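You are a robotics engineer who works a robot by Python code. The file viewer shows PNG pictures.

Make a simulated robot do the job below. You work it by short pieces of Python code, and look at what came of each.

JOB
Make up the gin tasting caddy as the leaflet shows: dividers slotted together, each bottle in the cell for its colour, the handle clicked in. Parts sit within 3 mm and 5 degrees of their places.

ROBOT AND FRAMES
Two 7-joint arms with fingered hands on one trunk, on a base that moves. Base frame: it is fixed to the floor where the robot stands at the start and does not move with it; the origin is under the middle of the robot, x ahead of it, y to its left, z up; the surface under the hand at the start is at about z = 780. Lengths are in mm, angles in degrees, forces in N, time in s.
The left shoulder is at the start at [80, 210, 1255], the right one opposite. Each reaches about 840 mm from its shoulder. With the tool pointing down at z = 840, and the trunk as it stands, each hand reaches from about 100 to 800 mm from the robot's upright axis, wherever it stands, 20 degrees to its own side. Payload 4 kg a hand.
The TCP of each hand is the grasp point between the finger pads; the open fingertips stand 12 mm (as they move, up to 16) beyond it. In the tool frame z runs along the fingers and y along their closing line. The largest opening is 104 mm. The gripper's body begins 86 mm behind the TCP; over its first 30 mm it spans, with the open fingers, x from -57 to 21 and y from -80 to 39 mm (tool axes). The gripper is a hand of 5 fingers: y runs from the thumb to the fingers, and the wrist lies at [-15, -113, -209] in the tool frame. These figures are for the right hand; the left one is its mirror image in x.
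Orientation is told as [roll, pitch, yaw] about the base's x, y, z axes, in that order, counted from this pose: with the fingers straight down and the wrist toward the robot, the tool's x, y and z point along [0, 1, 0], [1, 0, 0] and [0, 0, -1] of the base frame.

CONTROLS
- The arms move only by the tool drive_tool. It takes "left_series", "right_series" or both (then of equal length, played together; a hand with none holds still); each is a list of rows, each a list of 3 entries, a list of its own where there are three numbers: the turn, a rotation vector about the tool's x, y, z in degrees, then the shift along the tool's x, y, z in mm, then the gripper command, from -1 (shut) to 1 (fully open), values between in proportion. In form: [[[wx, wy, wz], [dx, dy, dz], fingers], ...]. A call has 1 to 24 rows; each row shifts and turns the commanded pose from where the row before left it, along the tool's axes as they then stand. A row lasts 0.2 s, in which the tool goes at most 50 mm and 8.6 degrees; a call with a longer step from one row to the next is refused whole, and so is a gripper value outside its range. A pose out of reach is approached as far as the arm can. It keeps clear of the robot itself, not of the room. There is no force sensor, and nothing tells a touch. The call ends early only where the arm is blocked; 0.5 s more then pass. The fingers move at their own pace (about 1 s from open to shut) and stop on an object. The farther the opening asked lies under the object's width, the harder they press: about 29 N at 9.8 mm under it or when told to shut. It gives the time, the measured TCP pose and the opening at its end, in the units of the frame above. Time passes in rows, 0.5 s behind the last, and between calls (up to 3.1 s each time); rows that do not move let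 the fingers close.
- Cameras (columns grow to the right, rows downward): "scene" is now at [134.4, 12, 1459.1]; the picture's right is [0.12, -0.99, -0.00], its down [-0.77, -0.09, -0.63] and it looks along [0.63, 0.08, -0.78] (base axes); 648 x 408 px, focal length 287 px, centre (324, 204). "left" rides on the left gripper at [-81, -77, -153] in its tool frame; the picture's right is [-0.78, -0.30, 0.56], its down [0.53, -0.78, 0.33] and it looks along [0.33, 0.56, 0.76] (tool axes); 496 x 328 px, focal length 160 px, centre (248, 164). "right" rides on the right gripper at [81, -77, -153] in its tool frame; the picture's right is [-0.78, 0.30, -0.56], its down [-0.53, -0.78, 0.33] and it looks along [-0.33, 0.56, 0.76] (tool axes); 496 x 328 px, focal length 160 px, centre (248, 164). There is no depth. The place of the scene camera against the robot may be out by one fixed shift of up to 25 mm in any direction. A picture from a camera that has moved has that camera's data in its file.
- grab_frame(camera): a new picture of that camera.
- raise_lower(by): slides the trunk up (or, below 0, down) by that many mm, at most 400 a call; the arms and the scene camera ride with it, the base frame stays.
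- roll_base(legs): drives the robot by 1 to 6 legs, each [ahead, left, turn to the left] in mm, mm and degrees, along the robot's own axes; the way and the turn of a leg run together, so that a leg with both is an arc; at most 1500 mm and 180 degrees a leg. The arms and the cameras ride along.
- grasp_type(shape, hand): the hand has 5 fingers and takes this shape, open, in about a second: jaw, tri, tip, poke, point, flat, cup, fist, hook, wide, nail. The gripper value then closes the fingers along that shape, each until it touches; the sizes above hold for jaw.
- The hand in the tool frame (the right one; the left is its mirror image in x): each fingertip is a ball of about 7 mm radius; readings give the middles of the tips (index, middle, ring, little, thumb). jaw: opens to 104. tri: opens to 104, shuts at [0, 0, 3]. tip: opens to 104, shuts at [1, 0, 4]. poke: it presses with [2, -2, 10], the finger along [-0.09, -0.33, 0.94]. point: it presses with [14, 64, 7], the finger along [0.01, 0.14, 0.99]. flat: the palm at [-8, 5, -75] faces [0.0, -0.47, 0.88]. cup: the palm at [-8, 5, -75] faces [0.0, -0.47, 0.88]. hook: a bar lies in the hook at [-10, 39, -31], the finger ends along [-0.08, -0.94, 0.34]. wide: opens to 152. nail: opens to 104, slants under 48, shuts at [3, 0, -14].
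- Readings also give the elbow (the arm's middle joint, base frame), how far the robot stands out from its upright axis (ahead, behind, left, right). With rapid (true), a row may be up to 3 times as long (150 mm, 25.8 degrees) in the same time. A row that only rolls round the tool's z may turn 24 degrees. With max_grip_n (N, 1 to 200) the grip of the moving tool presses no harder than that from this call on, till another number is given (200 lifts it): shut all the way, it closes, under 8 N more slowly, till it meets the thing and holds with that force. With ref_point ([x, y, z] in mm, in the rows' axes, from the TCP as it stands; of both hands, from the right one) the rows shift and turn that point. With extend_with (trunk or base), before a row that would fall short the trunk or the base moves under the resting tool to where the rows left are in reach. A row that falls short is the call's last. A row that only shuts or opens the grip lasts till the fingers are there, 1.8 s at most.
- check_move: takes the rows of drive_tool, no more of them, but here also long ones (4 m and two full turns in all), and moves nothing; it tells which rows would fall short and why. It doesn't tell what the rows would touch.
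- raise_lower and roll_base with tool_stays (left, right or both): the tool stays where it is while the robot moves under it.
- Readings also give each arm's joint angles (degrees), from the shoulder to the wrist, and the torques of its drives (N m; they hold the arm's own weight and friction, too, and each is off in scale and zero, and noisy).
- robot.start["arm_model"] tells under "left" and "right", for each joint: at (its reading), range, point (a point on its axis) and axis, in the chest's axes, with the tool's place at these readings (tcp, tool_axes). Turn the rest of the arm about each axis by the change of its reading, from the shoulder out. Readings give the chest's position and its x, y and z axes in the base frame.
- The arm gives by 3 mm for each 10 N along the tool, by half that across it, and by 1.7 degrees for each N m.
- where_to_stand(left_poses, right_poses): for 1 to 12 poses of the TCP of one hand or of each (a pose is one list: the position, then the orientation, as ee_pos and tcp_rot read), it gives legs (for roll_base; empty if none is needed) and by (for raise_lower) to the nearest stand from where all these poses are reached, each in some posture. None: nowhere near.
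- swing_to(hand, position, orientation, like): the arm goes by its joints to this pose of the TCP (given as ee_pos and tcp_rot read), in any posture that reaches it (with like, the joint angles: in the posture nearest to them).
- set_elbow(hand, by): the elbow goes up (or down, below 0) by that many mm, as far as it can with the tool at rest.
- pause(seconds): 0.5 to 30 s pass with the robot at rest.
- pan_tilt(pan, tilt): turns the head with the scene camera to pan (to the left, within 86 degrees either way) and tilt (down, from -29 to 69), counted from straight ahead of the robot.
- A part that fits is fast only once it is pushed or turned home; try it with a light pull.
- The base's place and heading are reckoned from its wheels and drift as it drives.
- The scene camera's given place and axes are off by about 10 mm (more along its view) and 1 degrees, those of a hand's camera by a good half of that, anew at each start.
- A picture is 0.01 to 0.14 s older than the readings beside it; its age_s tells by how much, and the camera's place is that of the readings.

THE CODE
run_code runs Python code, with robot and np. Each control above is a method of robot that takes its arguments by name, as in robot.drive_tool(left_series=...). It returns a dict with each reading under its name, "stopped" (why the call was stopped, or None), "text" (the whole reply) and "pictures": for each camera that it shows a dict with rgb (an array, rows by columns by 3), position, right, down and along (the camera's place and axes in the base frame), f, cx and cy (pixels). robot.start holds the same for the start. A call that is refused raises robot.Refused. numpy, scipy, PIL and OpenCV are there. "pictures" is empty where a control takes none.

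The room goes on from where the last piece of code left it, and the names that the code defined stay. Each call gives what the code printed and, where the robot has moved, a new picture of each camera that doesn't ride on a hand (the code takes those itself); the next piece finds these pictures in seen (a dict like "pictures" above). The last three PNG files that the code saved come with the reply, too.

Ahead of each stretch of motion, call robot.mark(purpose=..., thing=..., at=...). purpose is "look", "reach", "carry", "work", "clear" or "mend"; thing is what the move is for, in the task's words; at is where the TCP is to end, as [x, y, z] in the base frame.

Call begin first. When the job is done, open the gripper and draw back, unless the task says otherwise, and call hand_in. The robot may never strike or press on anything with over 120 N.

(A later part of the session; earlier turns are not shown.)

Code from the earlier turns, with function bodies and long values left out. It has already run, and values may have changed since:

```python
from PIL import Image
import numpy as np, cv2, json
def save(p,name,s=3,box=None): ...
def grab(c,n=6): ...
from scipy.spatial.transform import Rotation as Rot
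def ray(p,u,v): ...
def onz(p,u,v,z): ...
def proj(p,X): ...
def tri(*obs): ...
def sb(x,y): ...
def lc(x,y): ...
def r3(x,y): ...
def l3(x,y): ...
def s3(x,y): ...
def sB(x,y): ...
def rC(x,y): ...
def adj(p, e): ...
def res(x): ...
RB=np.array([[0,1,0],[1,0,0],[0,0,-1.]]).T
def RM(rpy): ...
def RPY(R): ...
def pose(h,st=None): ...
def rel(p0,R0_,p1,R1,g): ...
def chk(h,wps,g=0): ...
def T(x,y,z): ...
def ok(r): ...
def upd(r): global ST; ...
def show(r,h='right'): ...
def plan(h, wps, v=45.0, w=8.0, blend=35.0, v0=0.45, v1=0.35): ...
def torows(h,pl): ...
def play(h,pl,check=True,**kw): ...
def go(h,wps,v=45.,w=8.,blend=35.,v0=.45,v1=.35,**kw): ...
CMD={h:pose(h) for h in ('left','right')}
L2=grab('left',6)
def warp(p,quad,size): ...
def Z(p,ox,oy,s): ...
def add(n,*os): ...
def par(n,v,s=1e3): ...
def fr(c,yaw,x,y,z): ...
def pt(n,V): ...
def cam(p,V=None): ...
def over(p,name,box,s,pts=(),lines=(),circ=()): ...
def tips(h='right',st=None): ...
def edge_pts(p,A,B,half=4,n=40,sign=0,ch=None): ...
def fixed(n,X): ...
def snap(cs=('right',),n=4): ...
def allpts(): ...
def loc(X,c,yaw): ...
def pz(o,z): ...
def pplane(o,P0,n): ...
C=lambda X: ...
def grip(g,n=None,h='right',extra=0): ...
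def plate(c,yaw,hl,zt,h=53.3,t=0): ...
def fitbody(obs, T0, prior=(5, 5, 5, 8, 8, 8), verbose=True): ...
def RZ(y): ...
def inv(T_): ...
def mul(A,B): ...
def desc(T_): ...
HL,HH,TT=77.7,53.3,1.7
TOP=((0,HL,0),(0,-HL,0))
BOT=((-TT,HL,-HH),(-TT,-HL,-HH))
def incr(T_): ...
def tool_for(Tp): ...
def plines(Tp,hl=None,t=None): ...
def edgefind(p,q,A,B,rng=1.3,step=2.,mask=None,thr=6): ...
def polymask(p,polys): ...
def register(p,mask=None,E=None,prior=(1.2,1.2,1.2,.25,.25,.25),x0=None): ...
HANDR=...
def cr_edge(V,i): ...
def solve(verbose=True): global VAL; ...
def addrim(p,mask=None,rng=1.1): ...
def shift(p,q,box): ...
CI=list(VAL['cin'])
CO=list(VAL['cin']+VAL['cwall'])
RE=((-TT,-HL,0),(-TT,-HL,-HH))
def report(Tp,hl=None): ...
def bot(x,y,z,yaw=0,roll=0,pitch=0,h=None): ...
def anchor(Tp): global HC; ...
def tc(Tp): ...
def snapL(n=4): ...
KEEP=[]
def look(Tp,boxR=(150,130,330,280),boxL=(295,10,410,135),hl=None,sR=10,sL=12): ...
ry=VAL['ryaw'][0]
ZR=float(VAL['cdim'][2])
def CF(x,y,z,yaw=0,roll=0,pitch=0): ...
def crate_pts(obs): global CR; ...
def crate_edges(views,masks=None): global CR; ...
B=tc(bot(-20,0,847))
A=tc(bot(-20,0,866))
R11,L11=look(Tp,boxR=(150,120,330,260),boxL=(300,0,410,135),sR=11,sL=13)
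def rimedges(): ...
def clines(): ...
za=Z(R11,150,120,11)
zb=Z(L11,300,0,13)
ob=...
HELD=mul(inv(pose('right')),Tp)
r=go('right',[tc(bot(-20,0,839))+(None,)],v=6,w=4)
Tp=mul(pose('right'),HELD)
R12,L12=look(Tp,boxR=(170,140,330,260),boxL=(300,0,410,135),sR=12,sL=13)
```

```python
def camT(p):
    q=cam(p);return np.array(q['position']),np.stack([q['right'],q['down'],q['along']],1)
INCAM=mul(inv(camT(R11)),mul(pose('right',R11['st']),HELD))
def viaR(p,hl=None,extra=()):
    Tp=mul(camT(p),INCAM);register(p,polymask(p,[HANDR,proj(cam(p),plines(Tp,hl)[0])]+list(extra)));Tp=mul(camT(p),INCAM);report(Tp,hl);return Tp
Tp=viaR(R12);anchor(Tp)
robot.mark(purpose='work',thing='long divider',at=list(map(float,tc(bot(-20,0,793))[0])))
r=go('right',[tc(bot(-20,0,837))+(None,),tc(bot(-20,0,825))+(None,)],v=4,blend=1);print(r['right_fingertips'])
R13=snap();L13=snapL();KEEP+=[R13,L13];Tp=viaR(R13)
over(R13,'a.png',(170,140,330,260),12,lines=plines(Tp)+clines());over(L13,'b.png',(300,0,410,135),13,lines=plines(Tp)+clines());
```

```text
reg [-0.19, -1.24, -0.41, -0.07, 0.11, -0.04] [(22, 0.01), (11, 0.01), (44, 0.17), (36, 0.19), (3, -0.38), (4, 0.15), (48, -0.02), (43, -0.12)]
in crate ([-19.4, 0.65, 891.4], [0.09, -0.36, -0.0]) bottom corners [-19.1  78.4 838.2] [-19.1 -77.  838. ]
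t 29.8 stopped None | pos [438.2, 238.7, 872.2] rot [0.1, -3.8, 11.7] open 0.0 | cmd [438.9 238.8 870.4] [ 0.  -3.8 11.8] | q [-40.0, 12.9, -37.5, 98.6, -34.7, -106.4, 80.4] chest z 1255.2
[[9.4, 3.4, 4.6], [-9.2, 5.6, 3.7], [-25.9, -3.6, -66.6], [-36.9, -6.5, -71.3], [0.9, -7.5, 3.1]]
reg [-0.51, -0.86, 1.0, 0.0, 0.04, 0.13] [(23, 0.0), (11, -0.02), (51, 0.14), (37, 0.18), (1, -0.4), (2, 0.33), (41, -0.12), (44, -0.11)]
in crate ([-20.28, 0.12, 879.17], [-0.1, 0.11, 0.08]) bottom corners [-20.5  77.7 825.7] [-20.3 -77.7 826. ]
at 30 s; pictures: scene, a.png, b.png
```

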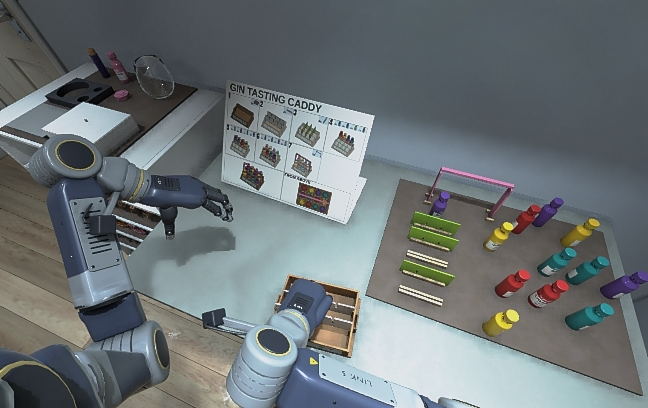

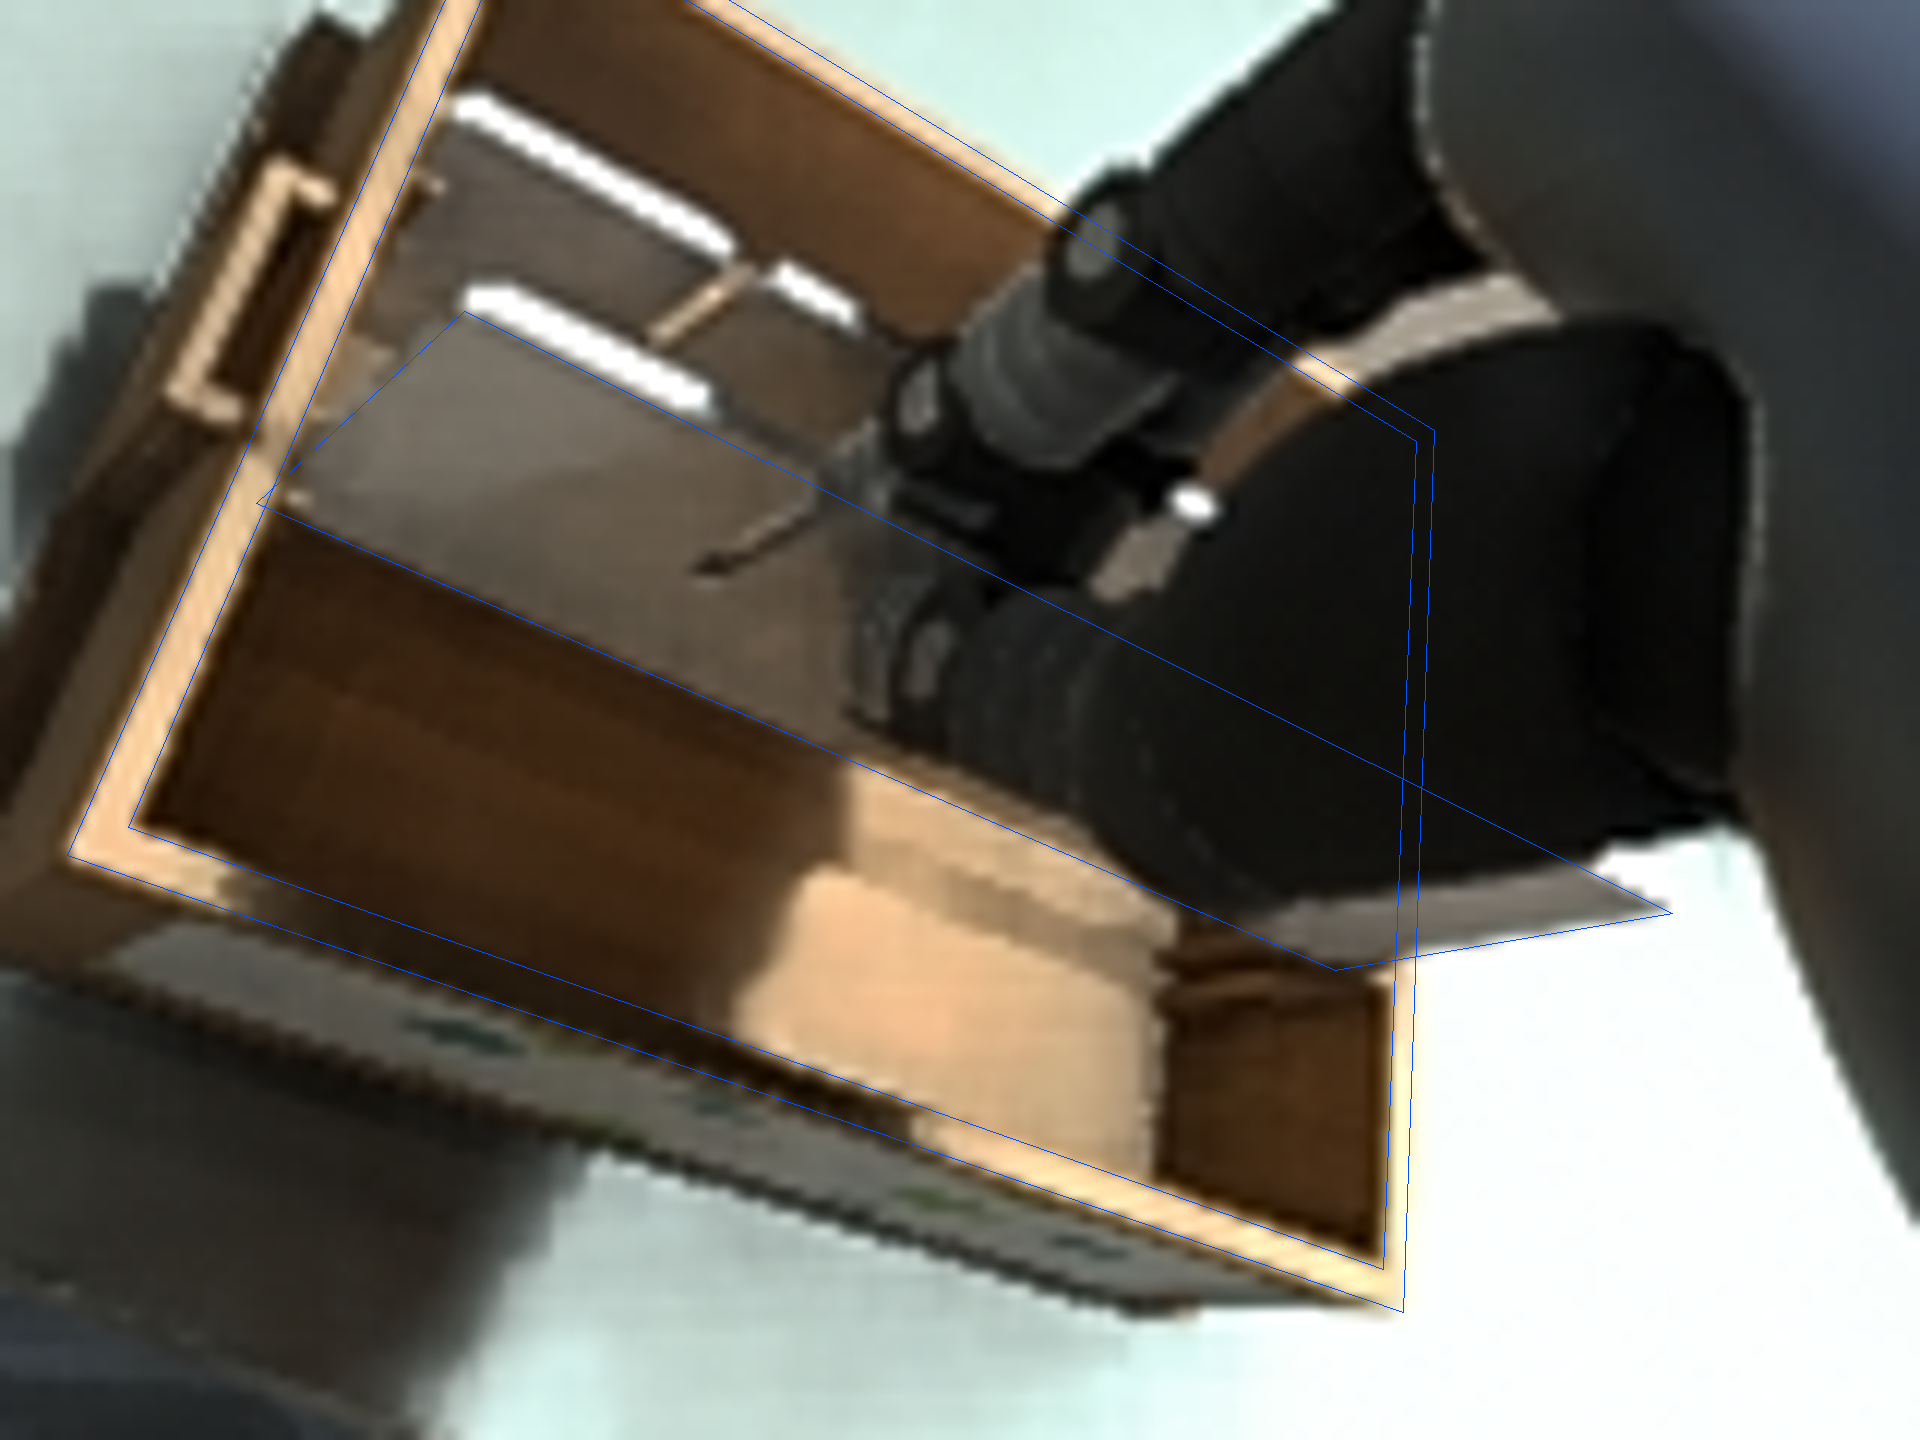

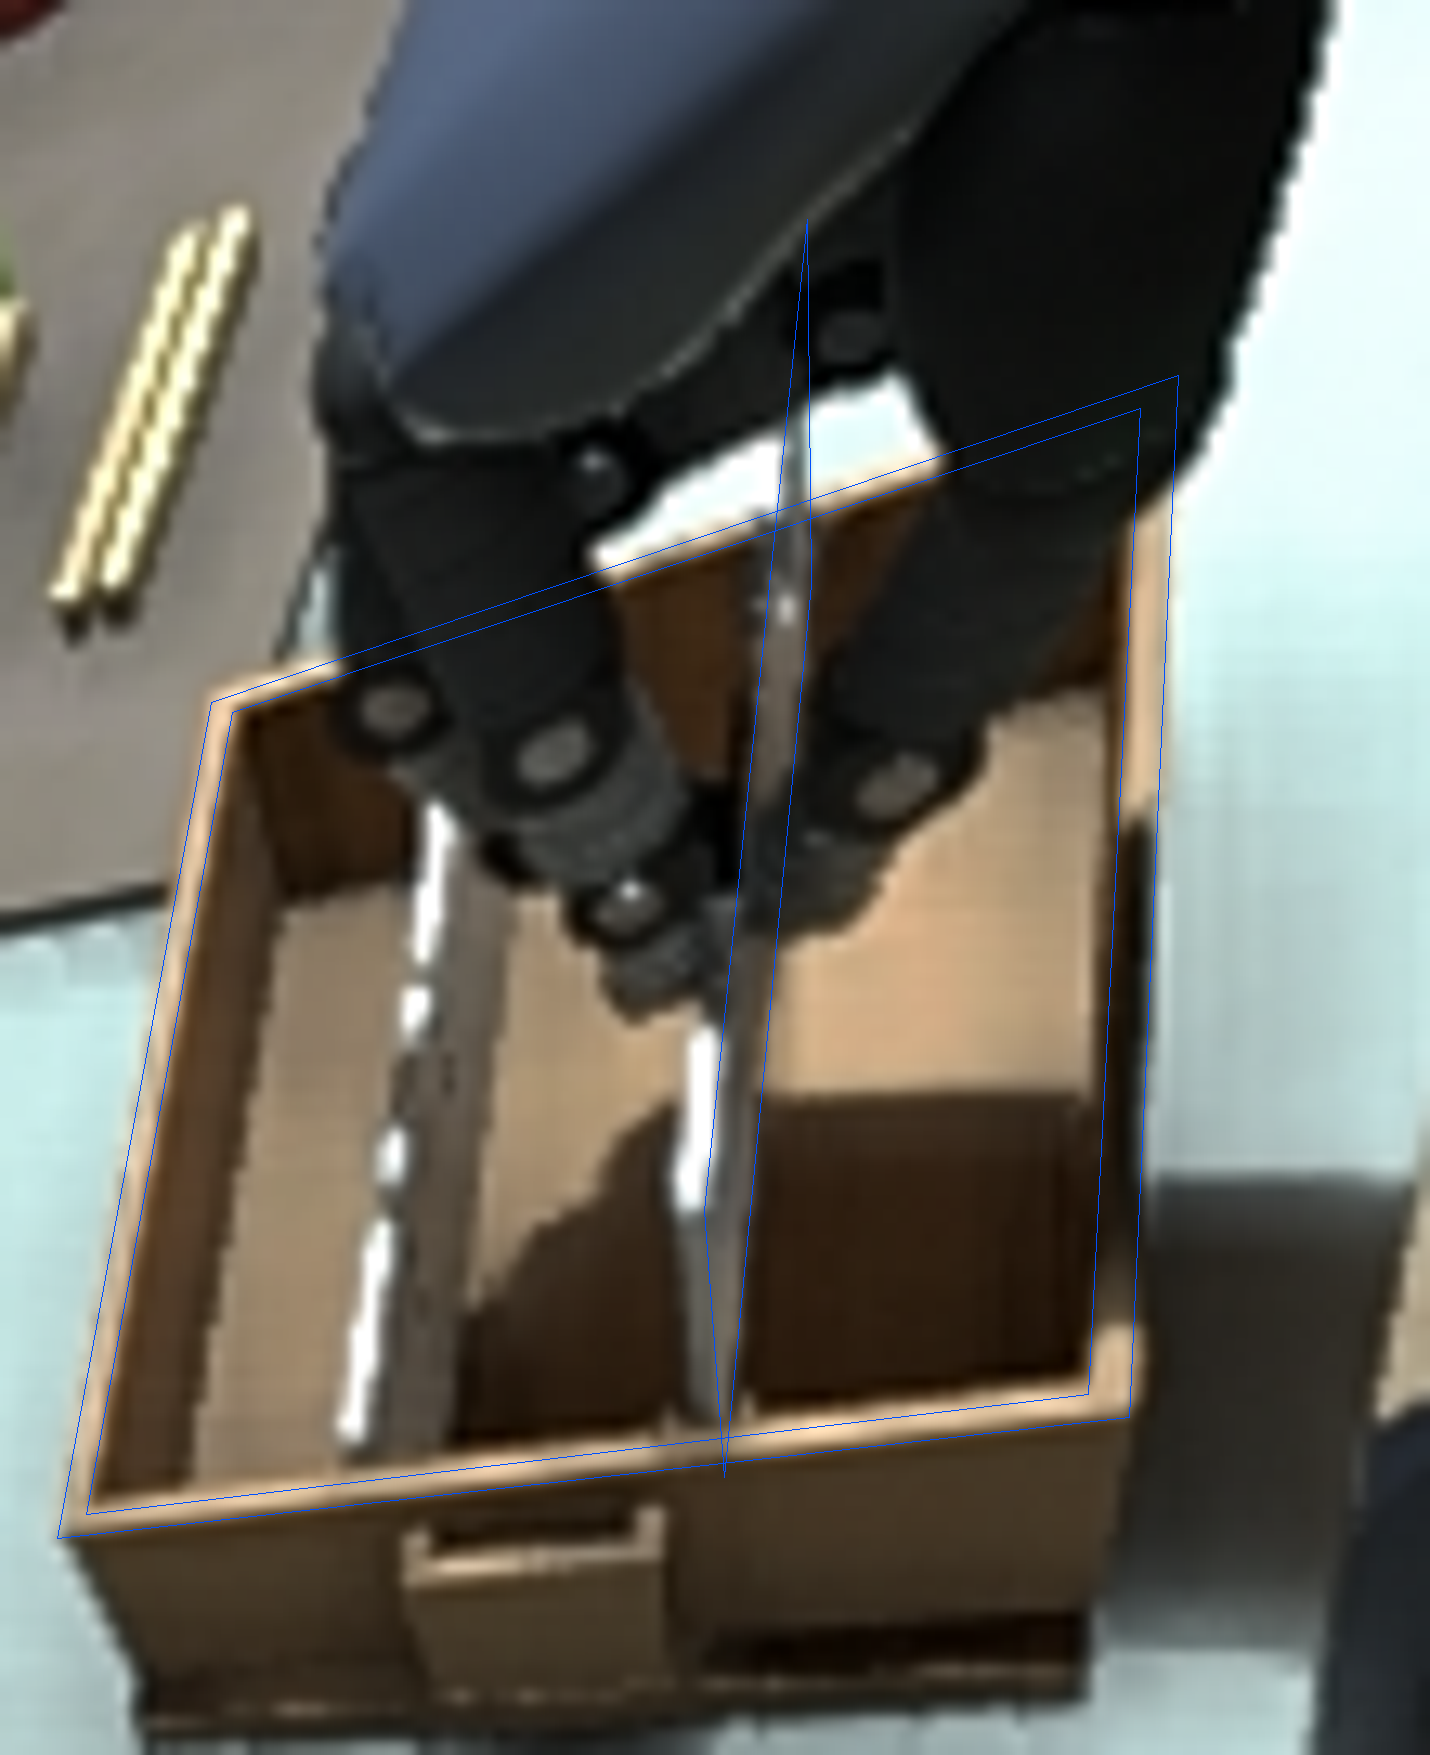

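```python
anchor(Tp)
r=go('right',[tc(bot(-20,0,792.8))+(None,)],v=10)
R14=snap();KEEP.append(R14);Tp=viaR(R14)
print(shift(R13,R14,(205,160,232,178)))
over(R14,'a.png',(170,120,330,260),10,lines=plines(Tp)+clines())
robot.mark(purpose='clear',thing='long divider',at=list(map(float,CMD['right'][0]+[0,0,45])))
r=grip(-0.6)
g_=fr(VAL['g1'],ry,0,-.5,834);Rg=RM((0,0,ry))
robot.mark(purpose='reach',thing='cross divider',at=list(map(float,g_)))
r=go('right',[(CMD['right'][0]+[0,0,50],None,None,25),(g_+[0,0,52],Rg,None),(g_,Rg,None,20)],blend=22)
print(loc(pose('right')[0],VAL['g1'],ry),r['right_fingertips'])
R15=snap();L15=snapL();S15=snap(('scene',));KEEP+=[R15,L15,S15]
HG=57.6
Tp=fr(VAL['g1'],ry,0,0,VAL['ddim'][2]),RZ(ry)
over(R15,'b.png',(170,130,330,240),11,lines=plines(Tp,HG),circ=[(x,7) for x in tips()[[0,1,4]]])
A=over(L15,None,(300,20,400,135),9,lines=plines(bot(-20,0,792.8))+clines());B=over(S15,None,(258,255,370,370),9,lines=plines(bot(-20,0,792.8))+clines())
Image.fromarray(np.hstack([np.array(A),np.array(B)])).save('c.png')
```

```text
t 31.2 stopped None | pos [437.9, 237.7, 838.8] rot [0.1, -3.8, 11.7] open 0.0 | cmd [439.2 238.8 837.4] [ 0.2 -3.9 11.7] | q [-39.4, 10.2, -37.4, 94.3, -35.4, -100.6, 83.6] chest z 1255.2
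reg [-0.48, -0.75, 0.48, -0.04, 0.09, 0.04] [(26, 0.0), (13, 0.11), (52, 0.1), (34, 0.2), (2, -0.25), (4, -0.14), (51, -0.12), (40, -0.11)]
in crate ([-20.19, -0.2, 845.25], [-0.15, 0.09, 0.08]) bottom corners [-20.4  77.4 791.7] [-20.2 -78.  792.2]
([1.0199999809265137, -0.15000000596046448], 0.86)
t 32.6 stopped None | pos [437.8, 237.6, 839.0] rot [0.1, -3.8, 11.7] open 19.1 | cmd [439.2 238.8 837.4] [ 0.2 -3.9 11.7] | q [-39.4, 10.1, -37.4, 94.4, -35.4, -100.6, 83.6] chest z 1255.2
[[9.2, 16.7, 3.4], [-7.9, 17.6, 3.8], [-24.4, -8.0, -55.7], [-35.8, -7.8, -63.7], [0.2, -18.7, 3.8]]
t 35.6 stopped None | pos [680.1, 56.7, 832.4] rot [0.1, 0.1, 11.3] open 19.2 | cmd [679.8  56.1 834. ] [ 0.   0.  11.3] | q [-2.5, -4.3, -3.3, 107.0, -13.2, -68.0, 21.8] chest z 1254.5
[  0.4   0.  832.4] [[9.1, 18.4, 4.2], [-7.9, 17.6, 3.8], [-25.2, -7.4, -55.0], [-36.4, -8.5, -61.5], [0.2, -18.7, 3.8]]
at 36 s; pictures: scene, a.png, b.png, c.png
```

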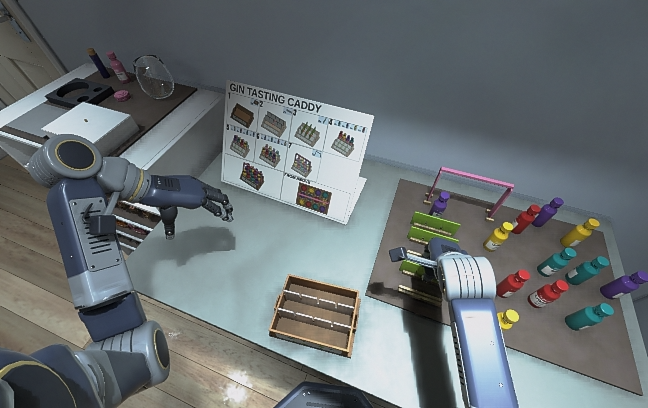

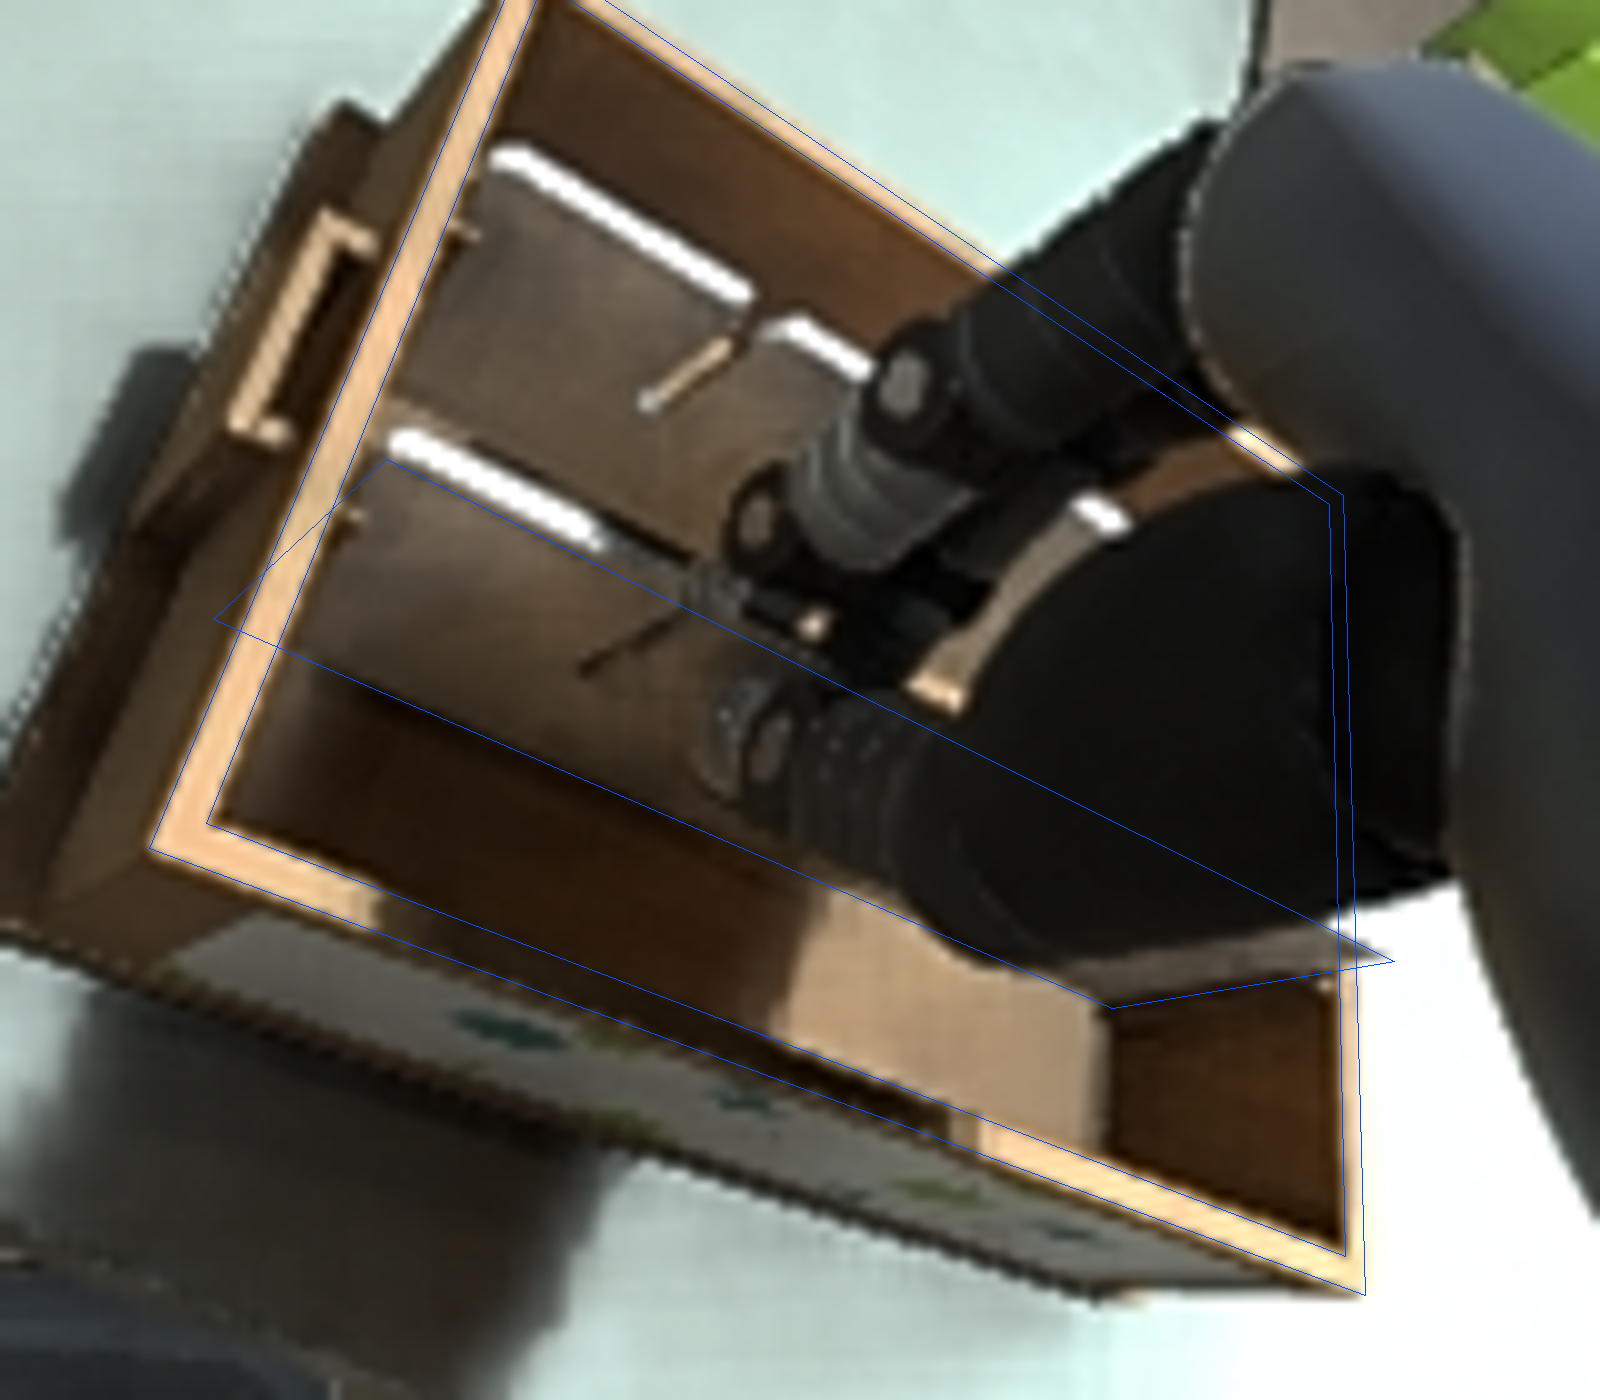

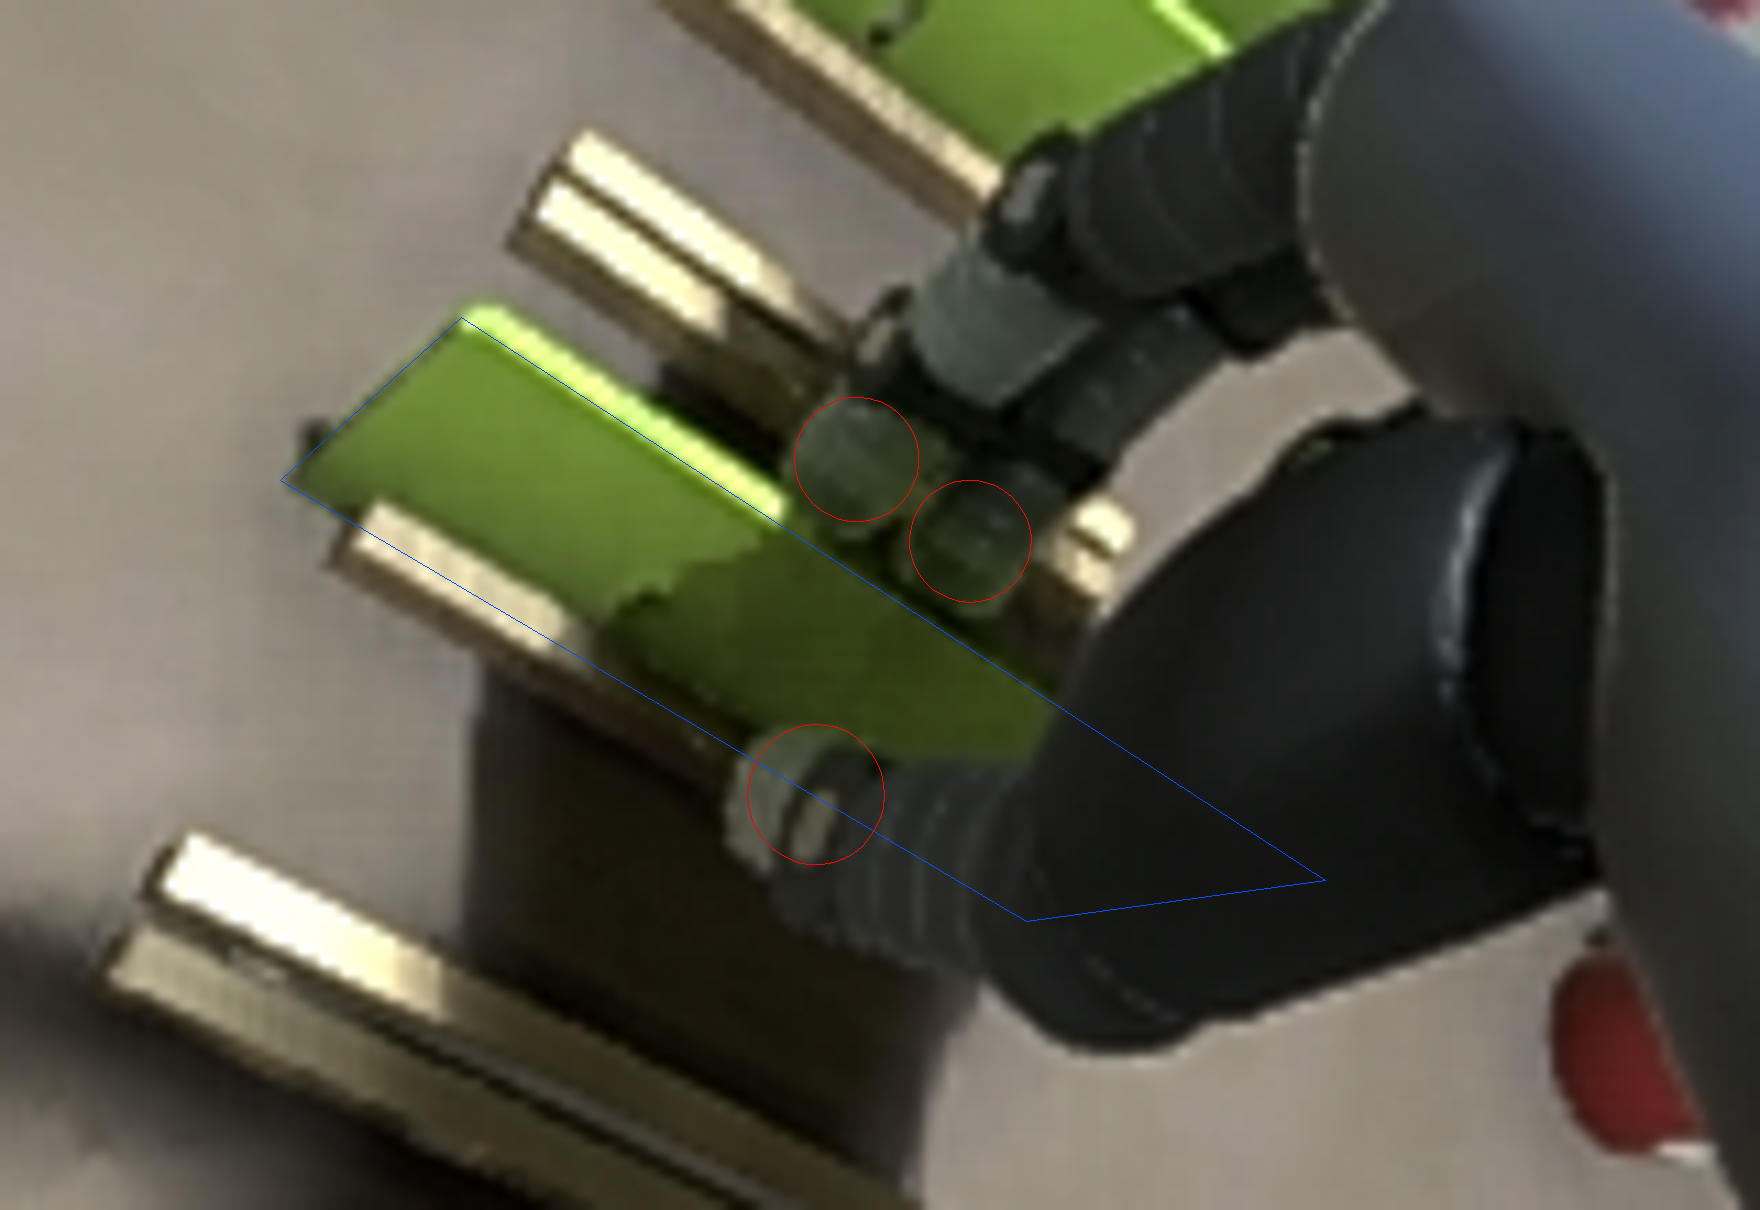

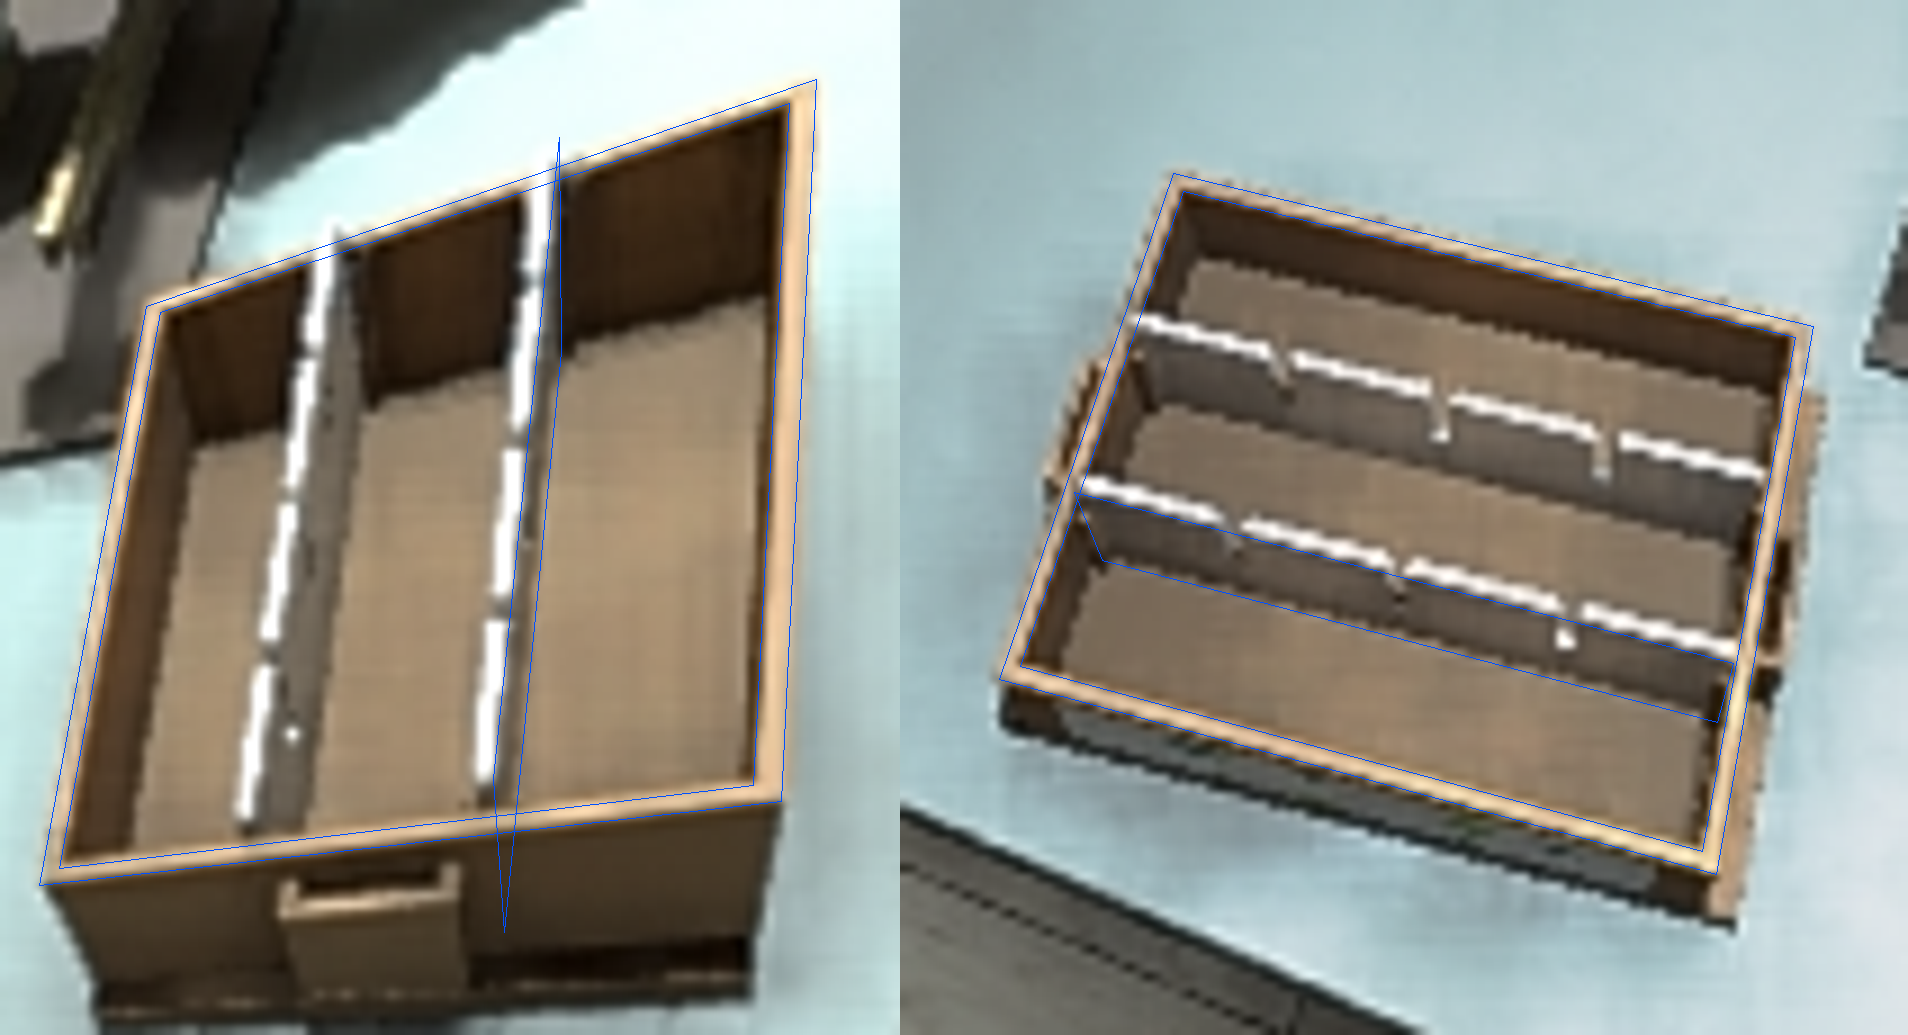

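```python
r=grip(-1,8)
def guess(yaw=5,pitch=2):
    p,R=pose('right');Ru=R@RB.T
    return p+Ru@[-1.5,0,VAL['ddim'][2]-p[2]],Ru@RZ(yaw)@Rot.from_euler('y',pitch,degrees=True).as_matrix()
Tp=guess();anchor(Tp);HELD=mul(inv(pose('right')),Tp)
def carry_green(y,lift=80):
    global Tp
    B=tc(bot(0,y,853,yaw=90));A=tc(bot(0,y,868,yaw=90))
    robot.mark(purpose='carry',thing='cross divider',at=list(map(float,tc(bot(0,y,793.5,yaw=90))[0])))
    r=go('right',[(CMD['right'][0]+[0,0,lift],None,None,28),A+(None,40),B+(None,14)],blend=14,w=8.3);print(r['right_fingertips'])
    Tp=mul(pose('right'),HELD);report(Tp,HG)
carry_green(40)
R16,L16=look(Tp,boxR=(150,120,330,260),boxL=(300,0,410,135),sR=11,sL=13,hl=HG)
S16=snap(('scene',));KEEP.append(S16);over(S16,'c.png',(258,255,370,370),12,lines=plines(Tp,HG)+clines());
```

```text
t 37.1 stopped None | pos [680.2, 56.6, 832.7] rot [0.1, 0.1, 11.3] open 0.0 | cmd [679.8  56.1 834. ] [ 0.   0.  11.3] | q [-2.5, -4.3, -3.3, 107.1, -13.3, -68.0, 21.8] chest z 1254.5
[[8.7, 6.4, 4.1], [-9.3, 6.8, 3.7], [-24.0, -7.0, -58.6], [-36.0, -8.0, -64.8], [0.1, -7.5, 3.8]]
t 40.9 stopped None | pos [450.7, 265.6, 899.5] rot [0.2, -2.3, 103.4] open 0.0 | cmd [452.  265.9 898.5] [  0.1  -2.1 103.2] | q [-19.2, 10.5, -20.0, 105.8, 26.5, -83.0, -32.7] chest z 1254.5
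[[8.9, 4.2, 4.0], [-9.3, 6.8, 3.7], [-25.5, -3.6, -64.8], [-37.4, -5.8, -70.4], [0.0, -8.4, 2.8]]
in crate ([-0.98, 39.48, 908.57], [-0.0, -0.31, 90.21]) bottom corners [-58.6  39.6 855.3] [ 56.6  40.  855.3]
at 41 s; pictures: scene, a.png, b.png, c.png
```

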